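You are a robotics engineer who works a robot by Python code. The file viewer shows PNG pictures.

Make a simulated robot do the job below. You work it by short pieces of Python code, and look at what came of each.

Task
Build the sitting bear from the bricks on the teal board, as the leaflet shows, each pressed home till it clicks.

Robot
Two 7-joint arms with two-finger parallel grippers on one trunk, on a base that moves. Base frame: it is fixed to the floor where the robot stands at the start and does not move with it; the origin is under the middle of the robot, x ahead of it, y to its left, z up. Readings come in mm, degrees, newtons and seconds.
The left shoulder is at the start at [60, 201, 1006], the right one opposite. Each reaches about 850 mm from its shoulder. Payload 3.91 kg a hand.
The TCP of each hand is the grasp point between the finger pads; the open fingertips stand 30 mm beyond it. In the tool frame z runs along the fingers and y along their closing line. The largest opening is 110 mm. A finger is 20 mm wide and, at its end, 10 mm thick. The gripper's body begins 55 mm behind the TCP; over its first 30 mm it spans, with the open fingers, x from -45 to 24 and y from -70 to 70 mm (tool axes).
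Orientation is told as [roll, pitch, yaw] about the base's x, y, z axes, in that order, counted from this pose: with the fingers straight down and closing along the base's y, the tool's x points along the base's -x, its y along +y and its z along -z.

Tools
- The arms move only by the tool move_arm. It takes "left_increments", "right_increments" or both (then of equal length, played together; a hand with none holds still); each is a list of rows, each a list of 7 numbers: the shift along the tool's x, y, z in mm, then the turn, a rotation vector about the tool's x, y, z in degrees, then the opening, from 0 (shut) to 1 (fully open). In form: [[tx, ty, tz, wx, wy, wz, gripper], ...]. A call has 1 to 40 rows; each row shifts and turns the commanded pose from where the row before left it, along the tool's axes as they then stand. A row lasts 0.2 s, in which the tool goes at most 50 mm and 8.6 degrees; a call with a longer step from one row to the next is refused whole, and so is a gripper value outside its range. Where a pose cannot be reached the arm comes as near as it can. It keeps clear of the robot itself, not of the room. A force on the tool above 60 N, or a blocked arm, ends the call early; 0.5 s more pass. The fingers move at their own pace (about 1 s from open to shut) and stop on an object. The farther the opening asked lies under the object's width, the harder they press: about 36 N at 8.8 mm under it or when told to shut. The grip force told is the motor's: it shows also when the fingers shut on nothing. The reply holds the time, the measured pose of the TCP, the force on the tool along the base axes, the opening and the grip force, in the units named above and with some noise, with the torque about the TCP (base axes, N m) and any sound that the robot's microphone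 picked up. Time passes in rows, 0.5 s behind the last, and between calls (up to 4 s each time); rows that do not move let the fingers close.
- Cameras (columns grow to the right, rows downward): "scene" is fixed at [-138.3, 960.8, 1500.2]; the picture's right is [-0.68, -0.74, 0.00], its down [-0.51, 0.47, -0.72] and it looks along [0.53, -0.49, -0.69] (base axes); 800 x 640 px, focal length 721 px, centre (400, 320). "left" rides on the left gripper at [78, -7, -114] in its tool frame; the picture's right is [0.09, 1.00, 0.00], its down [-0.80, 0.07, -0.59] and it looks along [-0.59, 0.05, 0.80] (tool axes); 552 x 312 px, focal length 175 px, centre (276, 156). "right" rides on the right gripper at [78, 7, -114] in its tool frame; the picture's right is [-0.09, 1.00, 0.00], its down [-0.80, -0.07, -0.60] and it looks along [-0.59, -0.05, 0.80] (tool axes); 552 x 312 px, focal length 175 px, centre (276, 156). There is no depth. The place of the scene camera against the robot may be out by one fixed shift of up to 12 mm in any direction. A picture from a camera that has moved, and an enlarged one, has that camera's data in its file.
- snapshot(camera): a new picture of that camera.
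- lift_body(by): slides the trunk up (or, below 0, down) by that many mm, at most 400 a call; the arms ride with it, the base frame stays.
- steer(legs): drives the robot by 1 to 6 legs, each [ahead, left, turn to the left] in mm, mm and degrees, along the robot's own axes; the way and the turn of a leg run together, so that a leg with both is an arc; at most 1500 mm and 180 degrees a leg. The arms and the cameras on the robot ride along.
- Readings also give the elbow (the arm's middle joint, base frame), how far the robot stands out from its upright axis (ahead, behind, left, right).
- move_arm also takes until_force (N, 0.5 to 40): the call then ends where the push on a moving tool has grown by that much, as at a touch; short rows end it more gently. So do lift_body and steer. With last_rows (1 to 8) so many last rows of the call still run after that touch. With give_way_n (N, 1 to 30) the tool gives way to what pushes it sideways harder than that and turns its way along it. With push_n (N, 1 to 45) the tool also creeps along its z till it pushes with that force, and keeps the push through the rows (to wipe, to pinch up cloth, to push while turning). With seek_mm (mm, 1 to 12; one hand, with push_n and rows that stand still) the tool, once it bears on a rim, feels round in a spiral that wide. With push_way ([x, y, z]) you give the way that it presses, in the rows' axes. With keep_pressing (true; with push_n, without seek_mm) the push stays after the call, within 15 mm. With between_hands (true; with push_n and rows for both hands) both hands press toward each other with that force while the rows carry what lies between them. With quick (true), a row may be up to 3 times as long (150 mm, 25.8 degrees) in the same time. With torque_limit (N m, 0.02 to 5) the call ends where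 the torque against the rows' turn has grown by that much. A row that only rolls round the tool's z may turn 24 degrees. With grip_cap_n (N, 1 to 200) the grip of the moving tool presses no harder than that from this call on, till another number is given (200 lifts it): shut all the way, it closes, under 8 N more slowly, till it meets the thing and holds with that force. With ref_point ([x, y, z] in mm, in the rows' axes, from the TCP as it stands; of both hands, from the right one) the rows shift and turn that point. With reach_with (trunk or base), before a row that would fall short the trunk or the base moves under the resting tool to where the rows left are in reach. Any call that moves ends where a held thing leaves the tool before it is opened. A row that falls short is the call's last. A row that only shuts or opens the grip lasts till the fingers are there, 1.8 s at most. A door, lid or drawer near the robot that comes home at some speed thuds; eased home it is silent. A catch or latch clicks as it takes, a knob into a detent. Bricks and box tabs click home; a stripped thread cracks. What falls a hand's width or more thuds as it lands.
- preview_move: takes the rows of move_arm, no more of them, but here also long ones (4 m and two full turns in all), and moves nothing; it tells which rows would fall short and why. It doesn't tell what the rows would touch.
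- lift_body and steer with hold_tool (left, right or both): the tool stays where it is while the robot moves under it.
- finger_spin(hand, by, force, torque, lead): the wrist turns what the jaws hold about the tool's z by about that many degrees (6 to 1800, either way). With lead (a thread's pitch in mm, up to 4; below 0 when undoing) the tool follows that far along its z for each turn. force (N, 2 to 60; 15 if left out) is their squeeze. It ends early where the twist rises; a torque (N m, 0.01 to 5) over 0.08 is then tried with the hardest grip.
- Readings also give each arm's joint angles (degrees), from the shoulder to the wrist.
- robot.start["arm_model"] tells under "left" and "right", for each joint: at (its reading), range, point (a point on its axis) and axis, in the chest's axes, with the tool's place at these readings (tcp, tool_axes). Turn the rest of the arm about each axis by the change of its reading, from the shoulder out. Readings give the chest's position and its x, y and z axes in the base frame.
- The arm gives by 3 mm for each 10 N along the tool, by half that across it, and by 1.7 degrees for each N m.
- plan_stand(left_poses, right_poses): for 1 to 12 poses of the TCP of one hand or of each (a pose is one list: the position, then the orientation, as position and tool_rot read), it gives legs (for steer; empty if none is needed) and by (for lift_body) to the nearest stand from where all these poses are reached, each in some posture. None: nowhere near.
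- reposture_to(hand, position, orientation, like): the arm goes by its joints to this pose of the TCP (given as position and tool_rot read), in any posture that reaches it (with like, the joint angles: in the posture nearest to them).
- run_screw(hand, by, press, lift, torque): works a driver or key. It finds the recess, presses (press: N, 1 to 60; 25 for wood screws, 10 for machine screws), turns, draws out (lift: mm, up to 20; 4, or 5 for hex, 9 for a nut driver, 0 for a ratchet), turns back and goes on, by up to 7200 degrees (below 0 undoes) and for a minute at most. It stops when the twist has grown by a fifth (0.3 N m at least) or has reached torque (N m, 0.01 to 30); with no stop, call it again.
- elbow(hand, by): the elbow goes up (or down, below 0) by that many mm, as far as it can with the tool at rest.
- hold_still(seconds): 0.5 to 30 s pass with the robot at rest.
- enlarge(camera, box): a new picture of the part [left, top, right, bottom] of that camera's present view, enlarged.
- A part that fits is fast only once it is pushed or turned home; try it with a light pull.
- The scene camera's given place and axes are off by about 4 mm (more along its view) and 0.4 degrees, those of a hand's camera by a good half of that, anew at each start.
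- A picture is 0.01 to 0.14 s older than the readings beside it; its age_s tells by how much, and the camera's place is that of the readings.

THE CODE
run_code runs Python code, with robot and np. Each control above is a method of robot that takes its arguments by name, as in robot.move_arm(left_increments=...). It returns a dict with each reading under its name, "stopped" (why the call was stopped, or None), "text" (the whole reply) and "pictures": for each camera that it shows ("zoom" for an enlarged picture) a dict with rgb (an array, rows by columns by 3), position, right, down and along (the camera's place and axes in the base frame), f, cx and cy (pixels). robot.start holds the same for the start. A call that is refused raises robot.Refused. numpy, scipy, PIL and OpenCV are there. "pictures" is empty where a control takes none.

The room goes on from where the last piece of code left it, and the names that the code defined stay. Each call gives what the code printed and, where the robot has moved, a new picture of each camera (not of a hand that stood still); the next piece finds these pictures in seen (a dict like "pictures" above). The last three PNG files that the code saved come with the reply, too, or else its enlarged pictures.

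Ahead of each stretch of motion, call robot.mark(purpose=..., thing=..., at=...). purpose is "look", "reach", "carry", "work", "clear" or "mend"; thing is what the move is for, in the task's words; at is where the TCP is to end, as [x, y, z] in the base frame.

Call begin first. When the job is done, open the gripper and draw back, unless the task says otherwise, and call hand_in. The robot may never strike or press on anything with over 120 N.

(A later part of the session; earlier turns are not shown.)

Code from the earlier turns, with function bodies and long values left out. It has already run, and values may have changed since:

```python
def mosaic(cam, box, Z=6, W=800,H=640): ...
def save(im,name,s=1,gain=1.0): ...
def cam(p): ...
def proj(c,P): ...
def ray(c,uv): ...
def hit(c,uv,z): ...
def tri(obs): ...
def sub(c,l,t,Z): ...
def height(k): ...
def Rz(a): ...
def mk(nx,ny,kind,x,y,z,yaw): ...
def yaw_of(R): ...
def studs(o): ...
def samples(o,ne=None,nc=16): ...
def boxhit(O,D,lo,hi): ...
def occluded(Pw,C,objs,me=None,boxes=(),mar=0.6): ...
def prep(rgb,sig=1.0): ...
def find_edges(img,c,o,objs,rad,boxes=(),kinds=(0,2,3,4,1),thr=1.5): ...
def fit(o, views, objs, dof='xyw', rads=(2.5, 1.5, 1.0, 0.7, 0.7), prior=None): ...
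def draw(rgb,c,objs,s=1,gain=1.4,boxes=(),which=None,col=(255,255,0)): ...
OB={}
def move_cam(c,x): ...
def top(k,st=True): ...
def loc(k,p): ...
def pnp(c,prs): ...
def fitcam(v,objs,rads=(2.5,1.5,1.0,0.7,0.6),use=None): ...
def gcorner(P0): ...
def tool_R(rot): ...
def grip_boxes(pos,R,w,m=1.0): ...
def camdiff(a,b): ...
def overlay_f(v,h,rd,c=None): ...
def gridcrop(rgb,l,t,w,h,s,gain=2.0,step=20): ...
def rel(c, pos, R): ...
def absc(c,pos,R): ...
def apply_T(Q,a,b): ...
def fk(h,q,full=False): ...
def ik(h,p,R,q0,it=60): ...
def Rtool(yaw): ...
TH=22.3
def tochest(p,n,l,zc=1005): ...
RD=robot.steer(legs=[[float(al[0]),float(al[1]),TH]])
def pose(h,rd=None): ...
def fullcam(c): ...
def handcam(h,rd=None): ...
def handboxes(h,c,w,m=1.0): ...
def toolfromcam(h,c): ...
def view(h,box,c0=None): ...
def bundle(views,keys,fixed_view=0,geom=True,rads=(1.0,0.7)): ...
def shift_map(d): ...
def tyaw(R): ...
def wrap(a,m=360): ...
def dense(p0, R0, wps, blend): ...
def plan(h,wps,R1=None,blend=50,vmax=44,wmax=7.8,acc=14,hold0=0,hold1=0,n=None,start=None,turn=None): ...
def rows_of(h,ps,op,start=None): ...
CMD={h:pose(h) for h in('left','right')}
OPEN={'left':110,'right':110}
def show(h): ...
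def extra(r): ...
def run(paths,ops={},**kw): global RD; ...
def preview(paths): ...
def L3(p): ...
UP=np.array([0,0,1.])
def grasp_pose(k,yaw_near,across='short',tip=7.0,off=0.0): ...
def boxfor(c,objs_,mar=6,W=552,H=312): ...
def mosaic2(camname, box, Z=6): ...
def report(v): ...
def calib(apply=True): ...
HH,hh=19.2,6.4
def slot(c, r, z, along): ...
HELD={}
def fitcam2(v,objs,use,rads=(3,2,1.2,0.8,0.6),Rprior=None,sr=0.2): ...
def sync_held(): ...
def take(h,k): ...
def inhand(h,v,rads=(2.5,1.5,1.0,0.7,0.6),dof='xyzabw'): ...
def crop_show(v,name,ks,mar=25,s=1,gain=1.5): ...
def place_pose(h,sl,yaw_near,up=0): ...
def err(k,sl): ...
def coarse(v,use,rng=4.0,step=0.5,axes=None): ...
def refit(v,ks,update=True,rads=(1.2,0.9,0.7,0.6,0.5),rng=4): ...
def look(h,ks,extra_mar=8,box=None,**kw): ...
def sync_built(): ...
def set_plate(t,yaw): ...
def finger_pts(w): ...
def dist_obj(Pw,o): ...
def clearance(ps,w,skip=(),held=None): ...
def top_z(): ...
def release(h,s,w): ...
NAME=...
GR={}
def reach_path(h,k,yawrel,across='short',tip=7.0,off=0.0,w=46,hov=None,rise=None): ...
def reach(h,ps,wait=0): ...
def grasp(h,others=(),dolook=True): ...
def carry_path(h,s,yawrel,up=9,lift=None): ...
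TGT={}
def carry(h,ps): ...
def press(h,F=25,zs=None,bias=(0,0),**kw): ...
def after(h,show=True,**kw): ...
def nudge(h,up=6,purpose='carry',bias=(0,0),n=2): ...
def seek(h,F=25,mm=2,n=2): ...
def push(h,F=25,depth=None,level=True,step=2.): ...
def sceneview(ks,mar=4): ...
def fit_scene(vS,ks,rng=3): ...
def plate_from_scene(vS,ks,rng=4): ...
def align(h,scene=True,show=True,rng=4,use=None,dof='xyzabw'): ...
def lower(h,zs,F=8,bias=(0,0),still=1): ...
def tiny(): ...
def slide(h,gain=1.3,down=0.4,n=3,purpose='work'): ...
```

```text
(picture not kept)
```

```python
print(push('left',20,level=False));e=align('left',show=False);tiny()
```

```text
left 60.5 pos [502.8 325.6 791.3] rot [0.0, -0.1, -66.9] meas-cmd [ 1.17 -1.5   9.08] [-0.5   0.46  0.02] F [0.2, 0.3, 2.9] T [0.02, 0.01, -0.01] w 30.5 g 36.0
STOPPED stopped in row 7 (left hand): the force on the tool changed by as much as was asked; the commanded pose now lies on the row's line, as far along as the tool got
   >> left joints allow a turn about the tool's z of: [170.0, -250.0] | heard: click | stopped in row 7 (left hand): the force on the tool changed by as much as was asked; the commanded pose now lies on the row's line, as far along as the tool got
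True
 plate by scene (1336, 0.054) moved [0.93 0.54 0.  ] 0.0 now [488.  322.2 747.7] 112.37
 in hand O22c [ 0.04  0.05 37.28] yaw,tilts [-0.73 -0.57 -0.23] (154, 0.05737996151498843)
 look left (1227, 0.065) vis-cmd [-0.01  2.19 -0.07] [ 0.23 -0.12  0.01] vis-read [-0.01  2.19 -0.07] [ 0.23 -0.12  0.01]
  O22c off slot (left, front, up) [-0.36  0.02 -0.18] yaw,tilts [0.01 0.5  0.02]
 joint (248, 0.06715863837789438) in hand [ 0.26  0.   37.09]
  O22c off slot (left, front, up) [-0.14  0.07  0.01] yaw,tilts [-0.06  0.3   0.12]
at 61 s; pictures: scene, left, z.png
```

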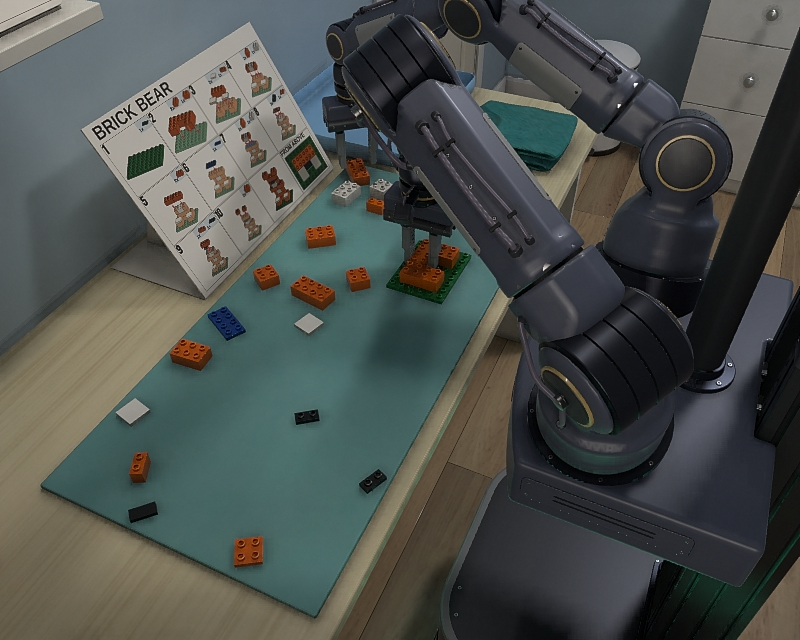

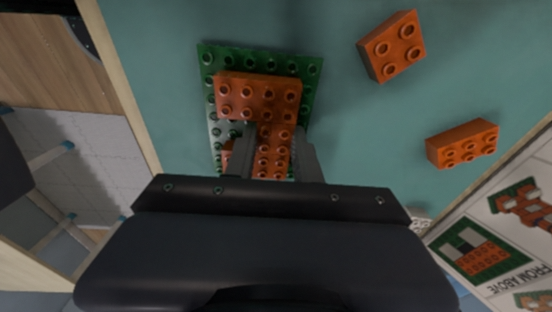

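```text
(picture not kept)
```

```python
release('left',(3.5,3.5,hh,'u'),43)
def reach(h,ps,wait=0,still=1):
    k,w=GR[h][0],GR[h][5];ps=list(ps)+[ps[-1]]*still
    robot.mark(purpose='reach',thing=NAME[k],at=L3(ps[-1][0]))
    run({h:ps},{h:[OPEN[h]]*wait+[w]*(len(ps)-wait)})
def carry(h,ps,still=2):
    robot.mark(purpose='carry',thing=NAME[HELD[h][0]],at=L3(ps[-1][0]));run({h:list(ps)+[ps[-1]]*still})
ps=reach_path('left','WT1',-15,tip=1.0,hov=14,w=44)
def inreach(h,ps):
    t=robot.preview_move(**{h+'_increments':rows_of(h,ps,OPEN[h])})['text'];print(' preview:',t);return t.startswith('every row')
if inreach('left',ps):
    reach('left',ps)
    v=look('left',['WT1','O24c'],rng=5);crop_show(v,'a.png',['WT1','O24c'],10)
```

```text
left 61.4 pos [501.1 327.1 789.6] rot [0.0, 0.0, -67.0] meas-cmd [-1.69 -0.69 -1.63] [-0.14  0.16 -0.11] F [0.0, -0.3, -1.3] T [-0.01, -0.01, 0.01] w 43.2 g 0.2
   >> left joints allow a turn about the tool's z of: [170.0, -250.0]
WT1 yawrel -15.4 rows 14 path clear (4.4, 'O24c', 13) grasp clear (3.3, 'O24c', 0)
 preview: every row is in reach
left 64.5 pos [520.2 541.3 792.8] rot [-0.2, 0.1, 6.8] meas-cmd [-0.61 -1.24  0.06] [-0.21  0.08 -0.15] F [0.5, -0.6, -0.7] T [-0.03, 0.01, 0.0] w 43.2 g 0.1
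   >> left joints allow a turn about the tool's z of: [220.0, -210.0]
 look left (157, 0.04) vis-cmd [-1.19 -0.67 -0.67] [-0.23  0.21 -0.31] vis-read [-0.58  0.57 -0.73] [-0.02  0.14 -0.17]
at 64 s; pictures: scene, left, a.png
```

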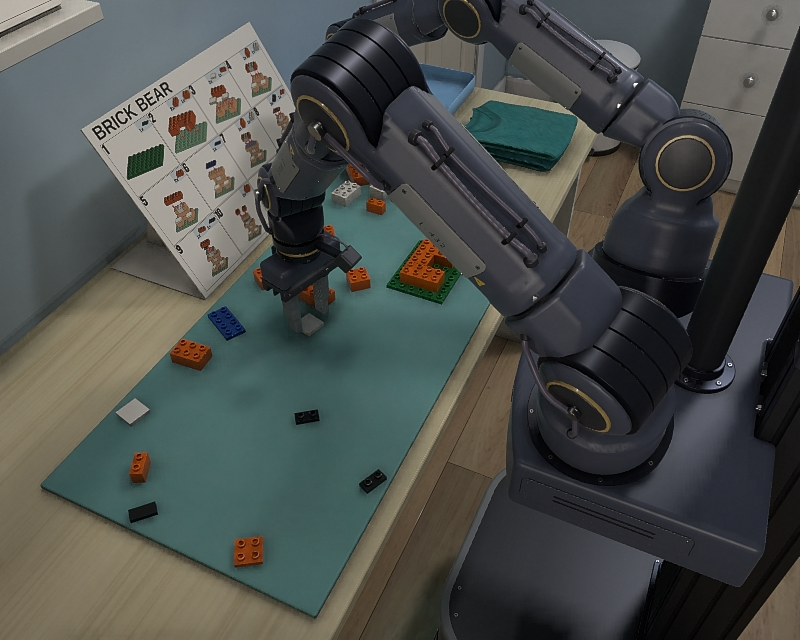

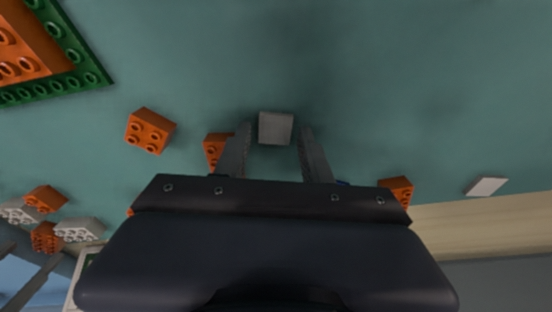

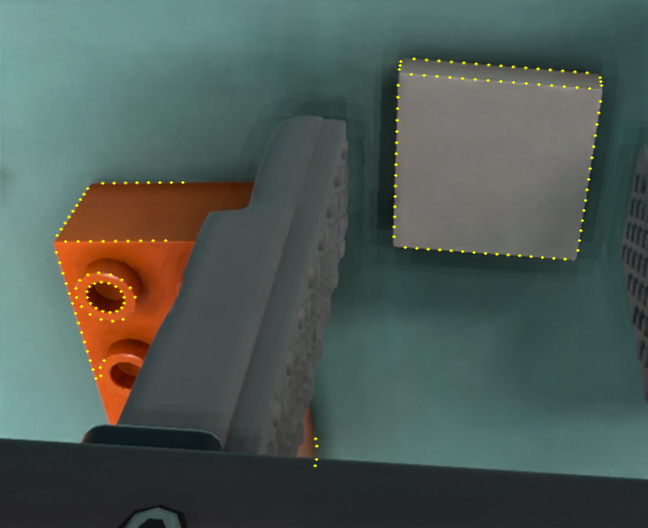

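```python
def descend_grip(h,still=0):
    k,y,across,tip,off,w=GR[h];w=OPEN[h]
    g=grasp_pose(k,y,across,tip,off)
    robot.mark(purpose='reach',thing=NAME[k],at=L3(g[0]))
    ps=plan(h,[g[0]],g[1],hold1=6,acc=7 if tip<3 else 12)+[g]*still
    wd=16*(OB[k]['ny'] if across=='short' else OB[k]['nx'])
    run({h:ps+[ps[-1]]},{h:[w]*len(ps)+[max(wd-12,0)]});take(h,k)
descend_grip('left')
v=look('left',['O22b','O24c'],update=False);crop_show(v,'a.png',['WT1'],12,2)
ps=carry_path('left',(5.5,1.5,hh+HH,'u'),0,up=9);inreach('left',ps)
```

```text
left 66.1 pos [520.9 540.4 779. ] rot [0.2, -0.1, 7.2] meas-cmd [ 0.09 -2.14  0.26] [ 0.21 -0.07  0.25] F [-1.1, -0.9, 2.4] T [-0.02, 0.0, 0.03] w 30.6 g 36.1
   >> left joints allow a turn about the tool's z of: [220.0, -210.0]
 in hand WT1 [ 0.01  0.12 31.59] yaw,tilts [ 0.23 -0.5   0.03] (61, 0.015284397182729722)
 look left (363, 0.056) vis-cmd [-0.1 -1.5  0.4] [ 0.33 -0.13  0.39] vis-read [-0.19  0.64  0.14] [ 0.12 -0.06  0.14]
WT1 yawrel -0.2 rows 11 path clear (11.1, 'O24c', 0) fingers at home (1.6, 'O24b', 0) open (4.4, 'O24b', 0)
 preview: every row is in reach
at 66 s; pictures: scene, left, a.png
```

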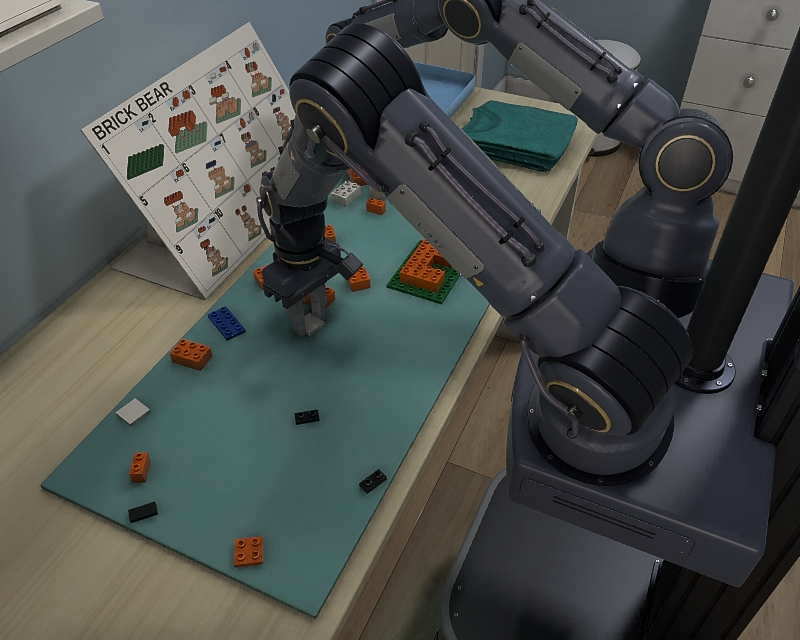

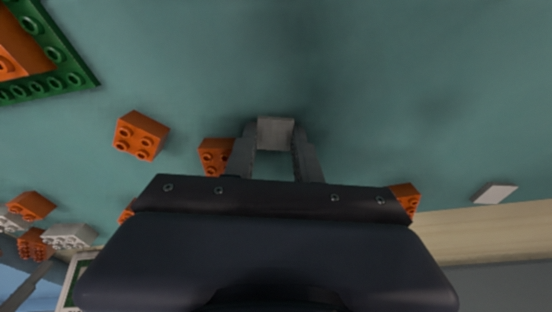

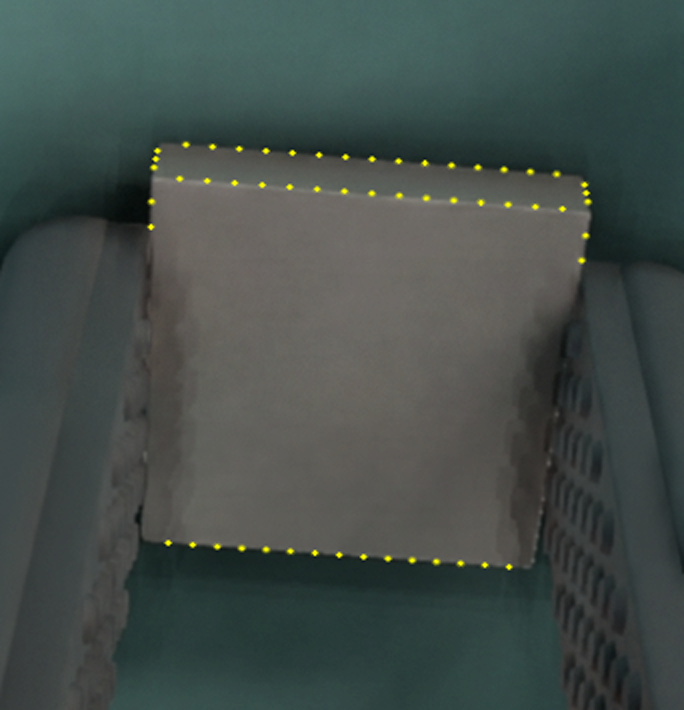

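```python
carry('left',ps)
e=align('left')
```

```text
left 68.8 pos [486.8 284.9 813.7] rot [0.0, 0.1, 22.2] meas-cmd [ 1.11 -1.63 -0.22] [ 0.18 -0.36  0.06] F [0.4, -0.4, 0.2] T [0.0, -0.01, -0.01] w 30.6 g 36.0
   >> left joints allow a turn about the tool's z of: [260.0, -150.0]
 plate by scene (1551, 0.059) moved [-0.28 -0.28  0.  ] 0.02 now [487.7 321.9 747.7] 112.39
 in hand WT1 [ 0.43 -0.01 30.85] yaw,tilts [-0.1  -0.09 -0.64] (61, 0.011114678955714425)
 look left (1097, 0.049) vis-cmd [ 1.35 -1.4  -0.29] [ 0.37 -0.06  0.15] vis-read [ 0.24  0.23 -0.07] [0.19 0.29 0.09]
  WT1 off slot (left, front, up) [-1.6  -0.76  9.45] yaw,tilts [-0.19  0.36  0.21]
 joint (106, 0.027804320145782442) in hand [ 0.1   0.07 31.36]
  WT1 off slot (left, front, up) [-1.52 -1.08  8.94] yaw,tilts [-0.03  0.09 -0.25]
at 69 s; pictures: scene, left, a.png, b.png
```

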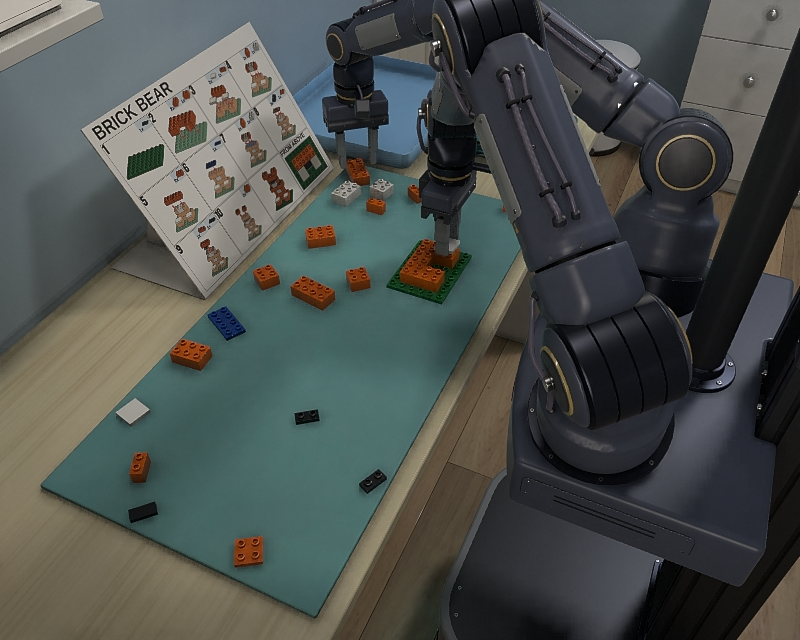

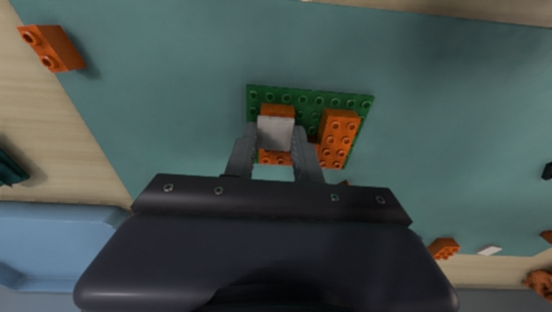

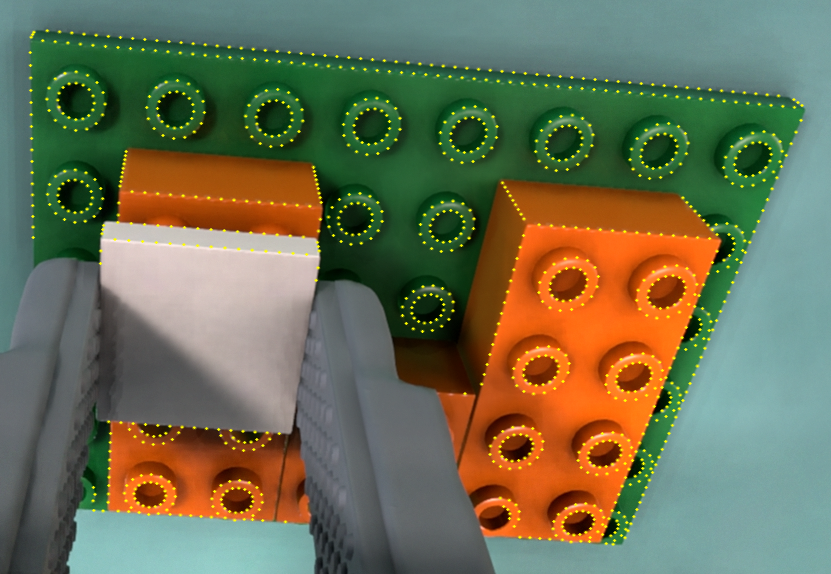

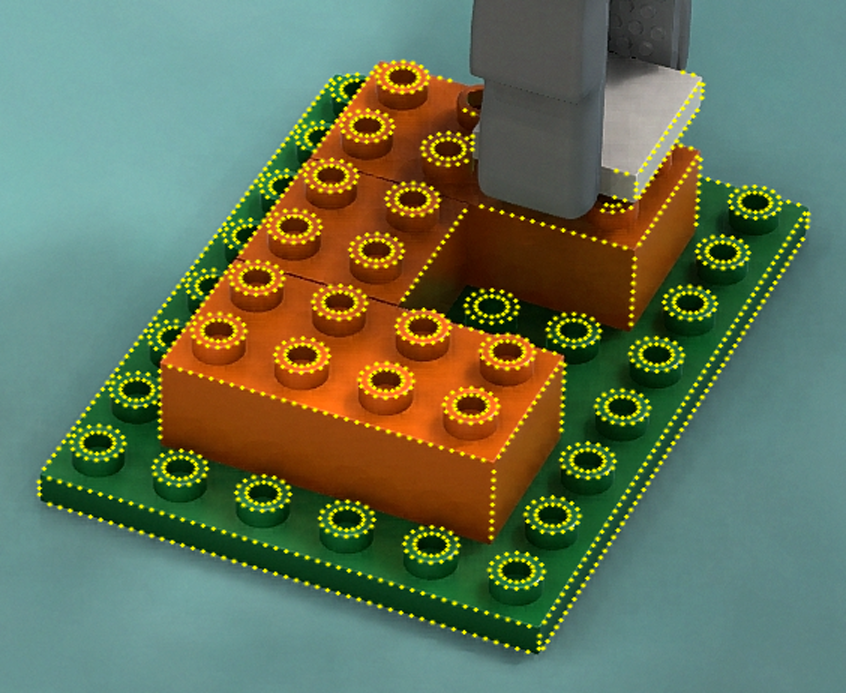

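```python
lower('left',[7.3,6.2,5.2,4.3,3.5,2.8],F=3.5,still=0)
e=align('left',show=False);tiny()
```

```text
left 70.7 pos [486.8 286.  807.4] rot [0.1, 0.1, 22.2] meas-cmd [ 1.2  -0.13 -0.1 ] [-0.08 -0.52 -0.12] F [-0.4, 0.6, -0.8] T [-0.05, -0.01, 0.01] w 30.6 g 35.5
STOPPED stopped in row 6 (left hand): the force on the tool changed by as much as was asked; the commanded pose now lies on the row's line, as far along as the tool got
   >> left joints allow a turn about the tool's z of: [260.0, -150.0] | stopped in row 6 (left hand): the force on the tool changed by as much as was asked; the commanded pose now lies on the row's line, as far along as the tool got
 plate by scene (1528, 0.055) moved [0.74 0.34 0.  ] -0.11 now [488.5 322.2 747.7] 112.28
 in hand WT1 [ 0.47 -0.04 30.78] yaw,tilts [-0.15 -0.03 -0.7 ] (61, 0.011684795827044295)
 look left (1103, 0.049) vis-cmd [-0.68  0.5   0.75] [0.12 0.25 0.07] vis-read [-0.68  0.5   0.75] [0.12 0.25 0.07]
  WT1 off slot (left, front, up) [-0.06  0.35  4.03] yaw,tilts [-0.16  0.39  0.26]
 joint (105, 0.02585879151871959) in hand [ 0.07  0.05 31.41]
  WT1 off slot (left, front, up) [ 0.04 -0.04  3.41] yaw,tilts [ 0.02  0.08 -0.25]
at 71 s; pictures: scene, left, z.png
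```

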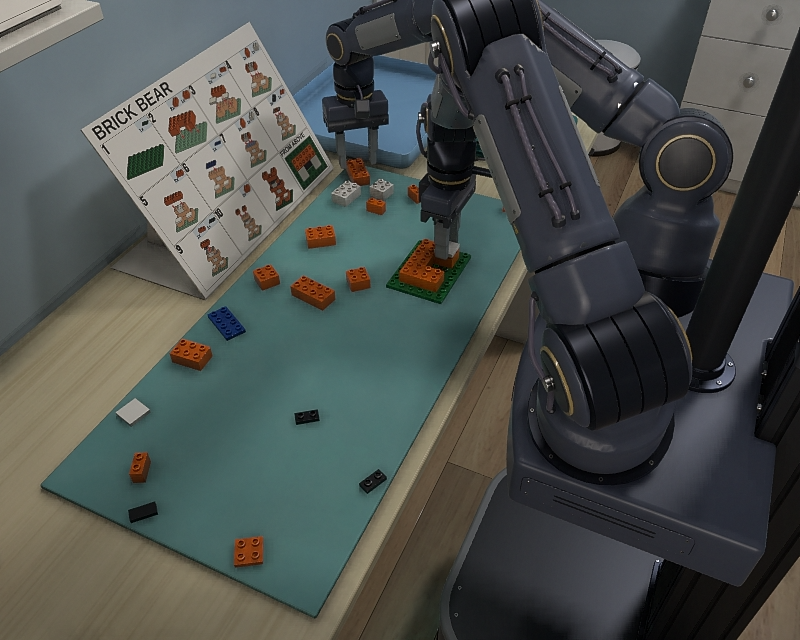

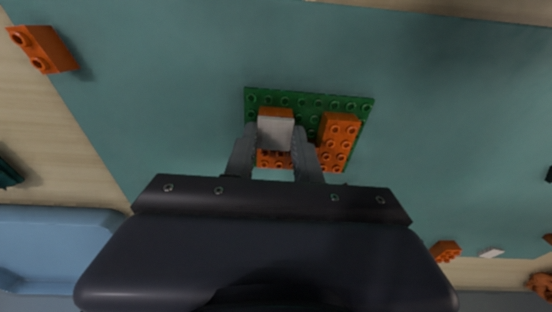

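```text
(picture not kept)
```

```python
ok=push('left',20,level=False);print(ok);e=align('left')
```

```text
left 72.8 pos [487.5 285.  805. ] rot [0.0, 0.4, 22.3] meas-cmd [ 1.38 -1.5   9.26] [-0.33 -0.01  0.03] F [1.0, 0.7, 0.9] T [-0.05, 0.0, -0.03] w 30.6 g 36.4
STOPPED stopped in row 7 (left hand): the force on the tool changed by as much as was asked; the commanded pose now lies on the row's line, as far along as the tool got
   >> left joints allow a turn about the tool's z of: [260.0, -150.0] | heard: click | stopped in row 7 (left hand): the force on the tool changed by as much as was asked; the commanded pose now lies on the row's line, as far along as the tool got
True
 plate by scene (1522, 0.054) moved [ 1.1  -0.53  0.  ] -0.02 now [489.6 321.7 747.7] 112.26
 in hand WT1 [ 0.47 -0.05 30.75] yaw,tilts [-0.16 -0.03 -0.76] (61, 0.01164493252307627)
 look left (1088, 0.051) vis-cmd [-0.19  1.    0.06] [ 0.2   0.22 -0.05] vis-read [-0.19  1.    0.06] [ 0.2   0.22 -0.05]
  WT1 off slot (left, front, up) [-0.11  0.38  0.98] yaw,tilts [-0.17  0.49  0.49]
 joint (106, 0.03000553678843363) in hand [ 0.07  0.07 31.4 ]
  WT1 off slot (left, front, up) [ 0.02 -0.02  0.33] yaw,tilts [ 0.09  0.08 -0.02]
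at 73 s; pictures: scene, left, a.png, b.png
```

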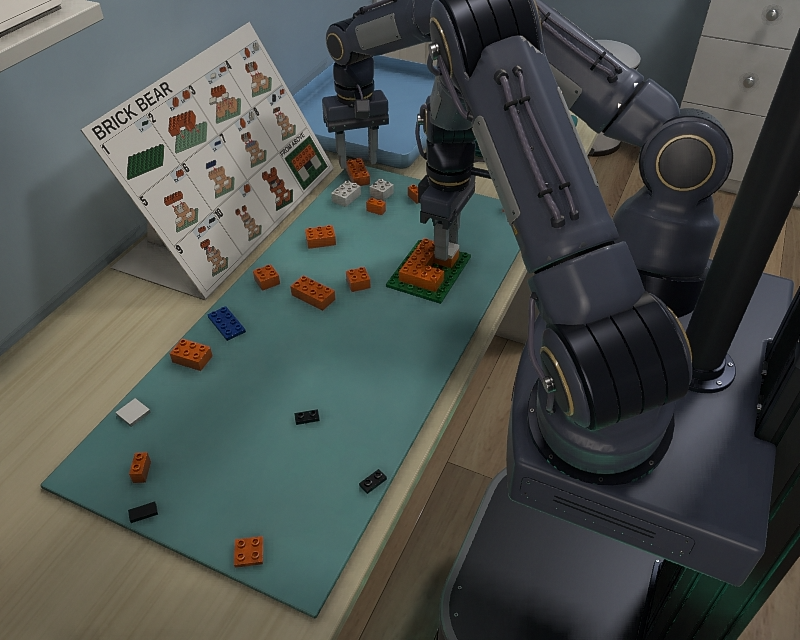

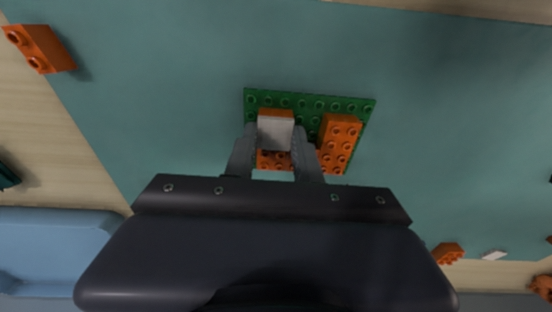

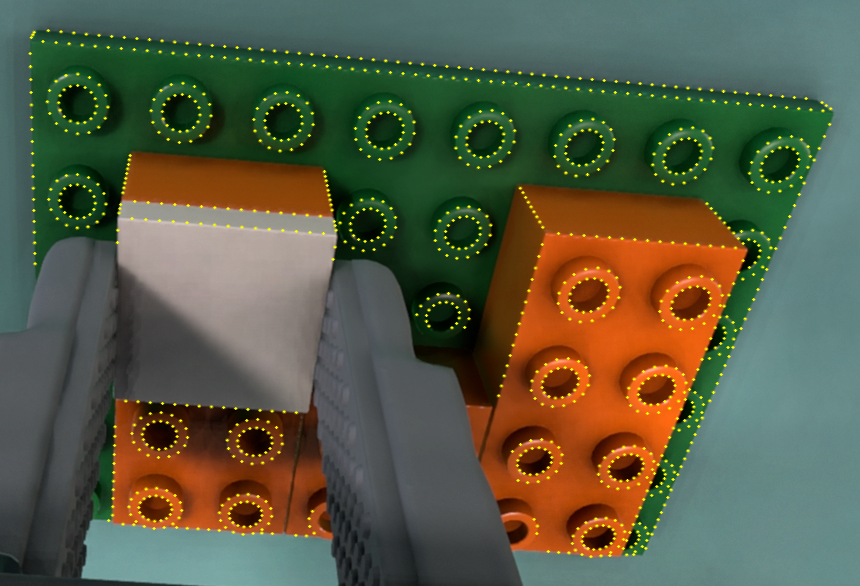

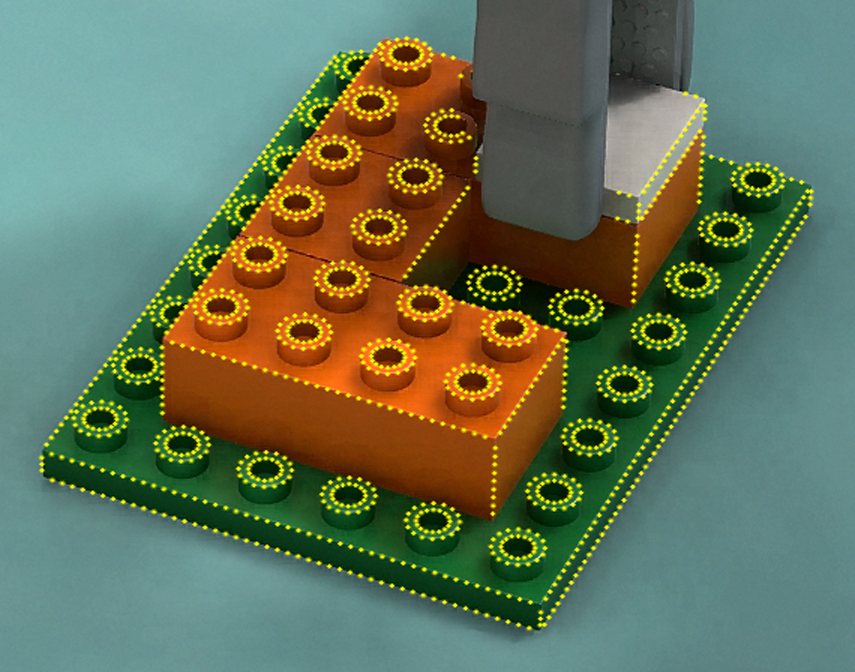

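```python
def fetch(h,k,yawrel,others=(),across='short',tip=7.0,off=0.0,w=None,hov=None,wait=0,minclear=2.5):
    w=w or OPEN[h]
    ps=reach_path(h,k,yawrel,across,tip,off,w,hov)
    assert inreach(h,ps)
    reach(h,ps,wait)
    pick(h,others)
def pick(h,others=()):
    k=GR[h][0]
    v=look(h,[k]+list(others),rng=5);crop_show(v,'c.png',[k],12)
    descend_grip(h)
    assert RD[h+'_gripper_force']>25 and RD[h+'_width']>12
def bring(h,s,yawrel,up=9,scene=True):
    ps=carry_path(h,s,yawrel,up=up);assert inreach(h,ps)
    carry(h,ps);return align(h,scene=scene)
release('left',TGT['left'][0],44)
fetch('left','WT2',-13,['O24d'][:0]+['O12d','O23b'],tip=1.0,hov=14)
e=bring('left',(1.5,1.5,hh+HH,'u'),0)
```

```text
left 73.8 pos [486.2 286.2 803.7] rot [0.1, 0.5, 22.3] meas-cmd [-1.11  0.2  -1.36] [-0.15 -0.09  0.05] F [0.1, 0.1, -0.5] T [0.0, -0.03, -0.01] w 43.7 g 0.0
   >> left joints allow a turn about the tool's z of: [260.0, -150.0]
WT2 yawrel -13.3 rows 17 path clear (7.7, 'WT1', 0) grasp clear (57.9, 'O12d', 0)
 preview: every row is in reach
left 77.6 pos [544.1 820.2 790.6] rot [-0.1, -0.2, 8.9] meas-cmd [-0.68  2.78 -2.14] [-0.07 -0.21 -0.07] F [-0.7, -0.4, 0.7] T [0.0, -0.03, 0.02] w 43.7 g 0.0
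   >> left joints allow a turn about the tool's z of: [170.0, -210.0]
 look left (542, 0.04) vis-cmd [-2.38  1.61 -1.62] [ 0.04 -0.1   0.12] vis-read [-1.69 -1.17  0.52] [0.1  0.12 0.19]
left 79.2 pos [544.4 814.8 778.8] rot [-0.1, -0.1, 8.9] meas-cmd [-0.38 -2.62  0.06] [-0.08 -0.11 -0.07] F [0.0, -0.3, 0.2] T [-0.01, -0.03, 0.04] w 30.9 g 35.8
   >> left joints allow a turn about the tool's z of: [170.0, -210.0]
WT2 yawrel -0.0 rows 16 path clear (12.4, 'O24d', 14) fingers at home (1.1, 'O24d', 0) open (4.6, 'O24d', 0)
 preview: every row is in reach
left 82.9 pos [463.7 344.8 814.8] rot [-0.1, 0.5, 22.2] meas-cmd [ 1.06 -0.48  1.46] [-0.28  0.43 -0.06] F [0.1, 0.9, -0.2] T [-0.02, -0.03, 0.0] w 30.9 g 36.4
   >> left joints allow a turn about the tool's z of: [260.0, -170.0]
 plate by scene (1022, 0.054) moved [-0.92  0.06  0.  ] 0.01 now [488.6 321.8 747.7] 112.27
 in hand WT2 [ 0.08  0.04 31.31] yaw,tilts [-0.1  -0.29 -0.13] (61, 0.01126379150317783)
 look left (1001, 0.054) vis-cmd [ 0.74 -1.27  2.3 ] [-0.11  0.45 -0.08] vis-read [-0.32 -0.79  0.84] [ 0.17  0.03 -0.02]
  WT2 off slot (left, front, up) [-1.77 -0.71 11.  ] yaw,tilts [-0.19  0.06  0.17]
 joint (105, 0.020017970849391286) in hand [-0.16  0.09 31.68]
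  WT2 off slot (left, front, up) [-1.73 -0.94 10.63] yaw,tilts [-0.11 -0.05 -0.14]
at 83 s; pictures: scene, left, c.png, a.png, b.png
```

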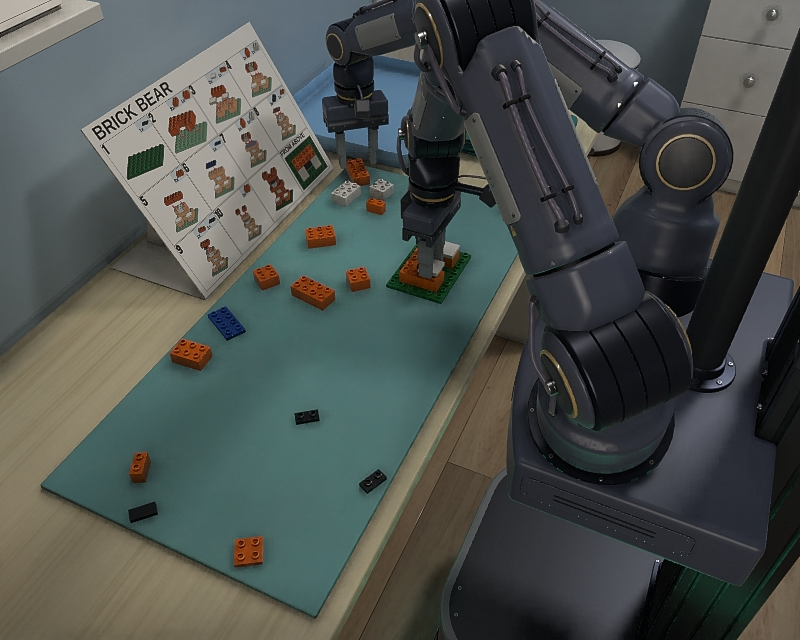

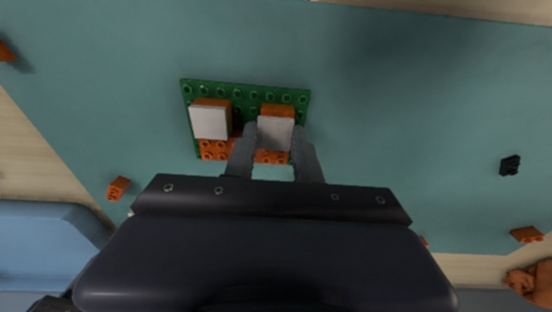

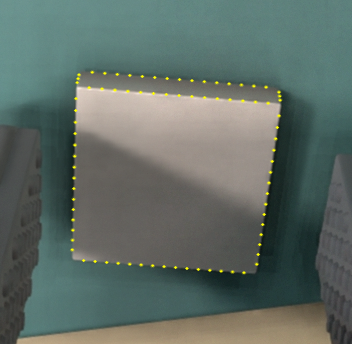

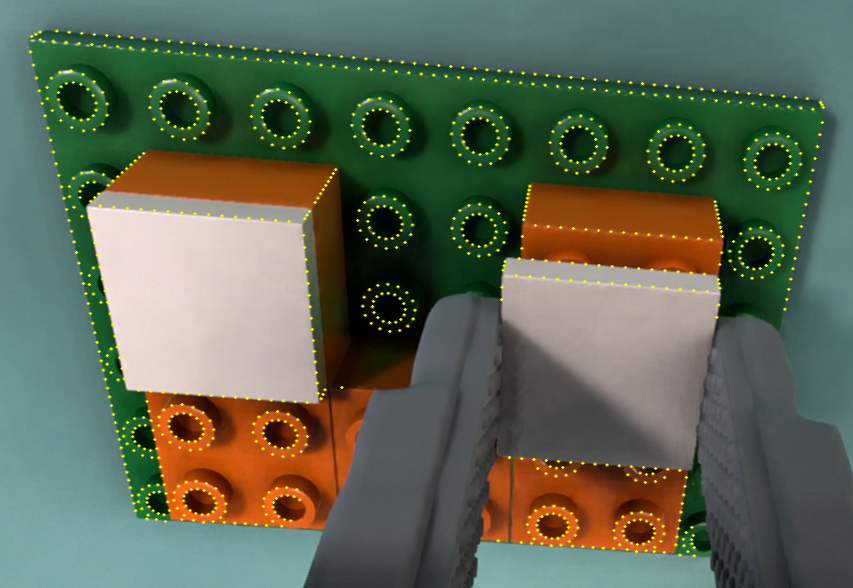

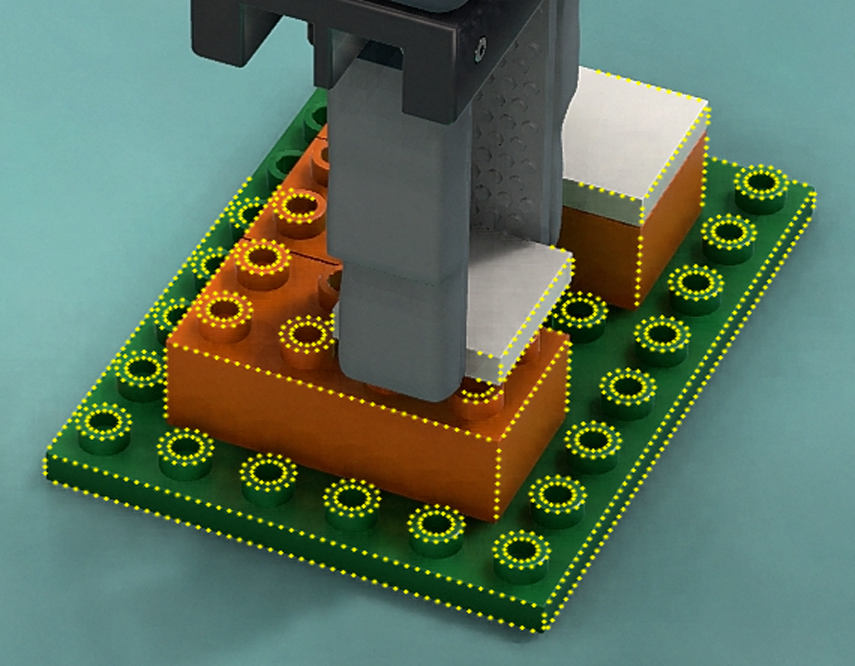

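```python
def seat(h,F=20,scene=True,zs=None,bias=(0,0),**kw):
    pp=place_pose(h,slot(*TGT[h][0]),TH+TGT[h][1]);z0=CMD[h][0][2]-pp[0][2]
    if zs is None: zs=[z for z in(z0-1.8,7.0) if z>6.9 and z<z0-1]+[6.0,5.2,4.3,3.5,2.8]
    lower(h,zs,F=3.5,still=0,bias=bias)
    e,a=align(h,scene=scene,show=False,**kw)
    if not(e[2]<3.85 and np.hypot(*e[:2])<0.55):
        print('NOT ENTERED');align(h,scene=scene,**kw);return False
    ok=push(h,F,level=False);e,a=align(h,scene=scene,**kw);print('CLICK',ok);return ok
seat('left')
```

```text
left 84.7 pos [462.  343.9 809.4] rot [0.0, 0.5, 22.1] meas-cmd [ 0.08 -1.4   1.59] [ 0.02 -0.1  -0.19] F [0.4, 0.4, 0.6] T [0.01, 0.0, 0.0] w 30.9 g 35.7
STOPPED stopped in row 6 (left hand): the force on the tool changed by as much as was asked; the commanded pose now lies on the row's line, as far along as the tool got
   >> left joints allow a turn about the tool's z of: [260.0, -170.0] | stopped in row 6 (left hand): the force on the tool changed by as much as was asked; the commanded pose now lies on the row's line, as far along as the tool got
 plate by scene (1010, 0.056) moved [-0.2  -0.21  0.  ] 0.04 now [488.4 321.6 747.7] 112.31
 in hand WT2 [ 0.14 -0.05 31.19] yaw,tilts [-0.31 -0.2  -0.57] (61, 0.009816636558153949)
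 look left (1025, 0.054) vis-cmd [-0.47  0.94  0.43] [ 0.15 -0.06  0.06] vis-read [-0.47  0.94  0.43] [ 0.15 -0.06  0.06]
  WT2 off slot (left, front, up) [-0.24  0.42  5.3 ] yaw,tilts [-0.45  0.45  0.18]
 joint (105, 0.02833120068928426) in hand [-0.22  0.07 31.75]
  WT2 off slot (left, front, up) [-0.12  0.06  4.74] yaw,tilts [-0.23 -0.02 -0.17]
NOT ENTERED
 plate by scene (1005, 0.056) moved [-0.  0.  0.] 0.0 now [488.4 321.6 747.7] 112.31
 in hand WT2 [ 0.16 -0.03 31.17] yaw,tilts [-0.27 -0.18 -0.48] (61, 0.009387186166752251)
 look left (1025, 0.055) vis-cmd [0.01 0.   0.01] [-0.    0.01 -0.  ] vis-read [-0.46  0.94  0.44] [ 0.15 -0.05  0.06]
  WT2 off slot (left, front, up) [-0.22  0.44  5.33] yaw,tilts [-0.42  0.36  0.22]
 joint (105, 0.024404115396650456) in hand [-0.22  0.07 31.75]
  WT2 off slot (left, front, up) [-0.12  0.06  4.75] yaw,tilts [-0.23 -0.02 -0.17]
at 85 s; pictures: scene, left, a.png, b.png
```

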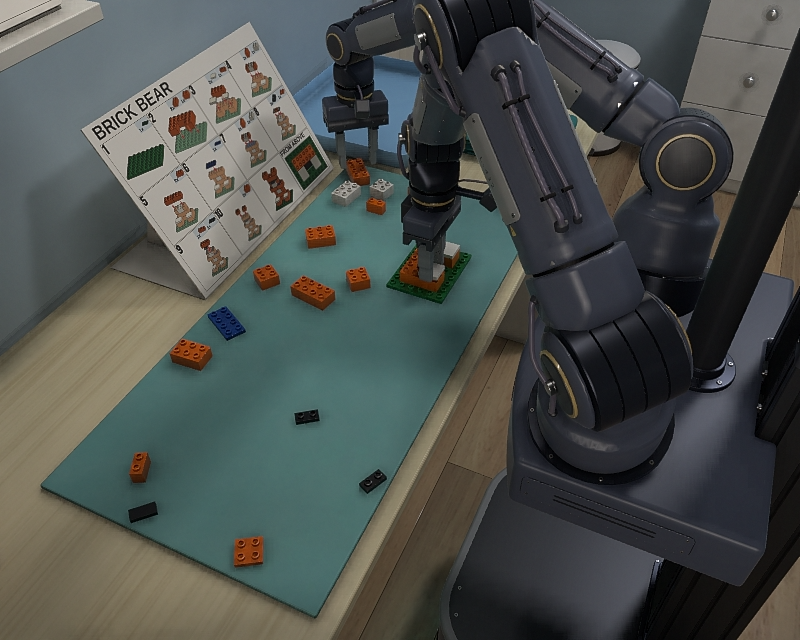

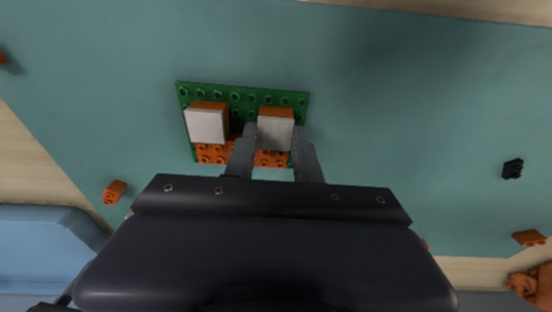

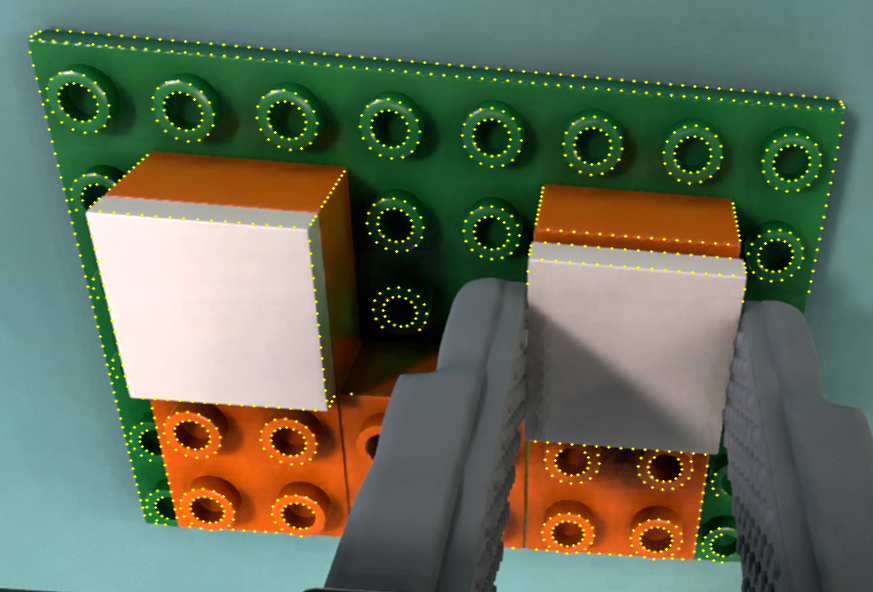

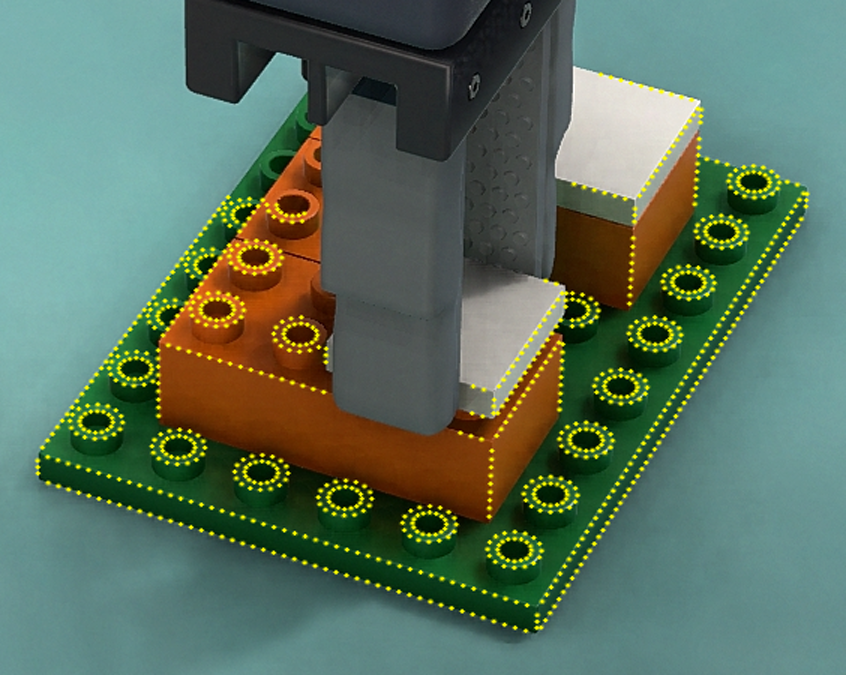

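```python
def push(h,F=20,level=False,corr=True):
    s,yr=TGT[h];pp=place_pose(h,slot(*s),TH+yr);p,R=CMD[h];z0=p[2]-pp[0][2]
    zs=[];z=z0
    while z>-0.3*F-3.5:
        z-=0.8 if z>2.6 else 2.0;zs.append(z)
    xy=pp[0][:2] if (corr and z0>3.8) else p[:2]
    robot.mark(purpose='work',thing='press the '+NAME[HELD[h][0]]+' home',at=L3(pp[0]))
    run({h:[(np.r_[xy,pp[0][2]+z],pp[1] if level else R) for z in zs]},until_force=F)
    CMD[h]=pose(h);return 'click' in RD['text']
print(push('left'));e=align('left')
```

```text
left 87.1 pos [462.8 345.2 805.8] rot [-0.3, 0.1, 22.2] meas-cmd [ 1.17  0.17 10.36] [-0.27 -0.43  0.04] F [0.7, 0.5, 1.6] T [0.02, -0.06, -0.02] w 30.9 g 36.0
STOPPED stopped in row 9 (left hand): the force on the tool changed by as much as was asked; the commanded pose now lies on the row's line, as far along as the tool got
   >> left joints allow a turn about the tool's z of: [260.0, -170.0] | heard: click | stopped in row 9 (left hand): the force on the tool changed by as much as was asked; the commanded pose now lies on the row's line, as far along as the tool got
True
 plate by scene (976, 0.058) moved [0.2 0.5 0. ] -0.1 now [488.6 322.1 747.7] 112.21
 in hand WT2 [ 0.21 -0.04 31.07] yaw,tilts [-0.31 -0.1  -0.52] (61, 0.015752666276362744)
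 look left (1020, 0.055) vis-cmd [-1.17  0.34 -0.53] [ 0.2   0.09 -0.  ] vis-read [-1.17  0.34 -0.53] [ 0.2   0.09 -0.  ]
  WT2 off slot (left, front, up) [-0.15  0.41  0.86] yaw,tilts [-0.32  0.6  -0.  ]
 joint (73, 0.02692084322741049) in hand [-0.18  0.1  31.66]
  WT2 off slot (left, front, up) [-0.01  0.02  0.27] yaw,tilts [-0.    0.01 -0.42]
at 87 s; pictures: scene, left, a.png, b.png
```

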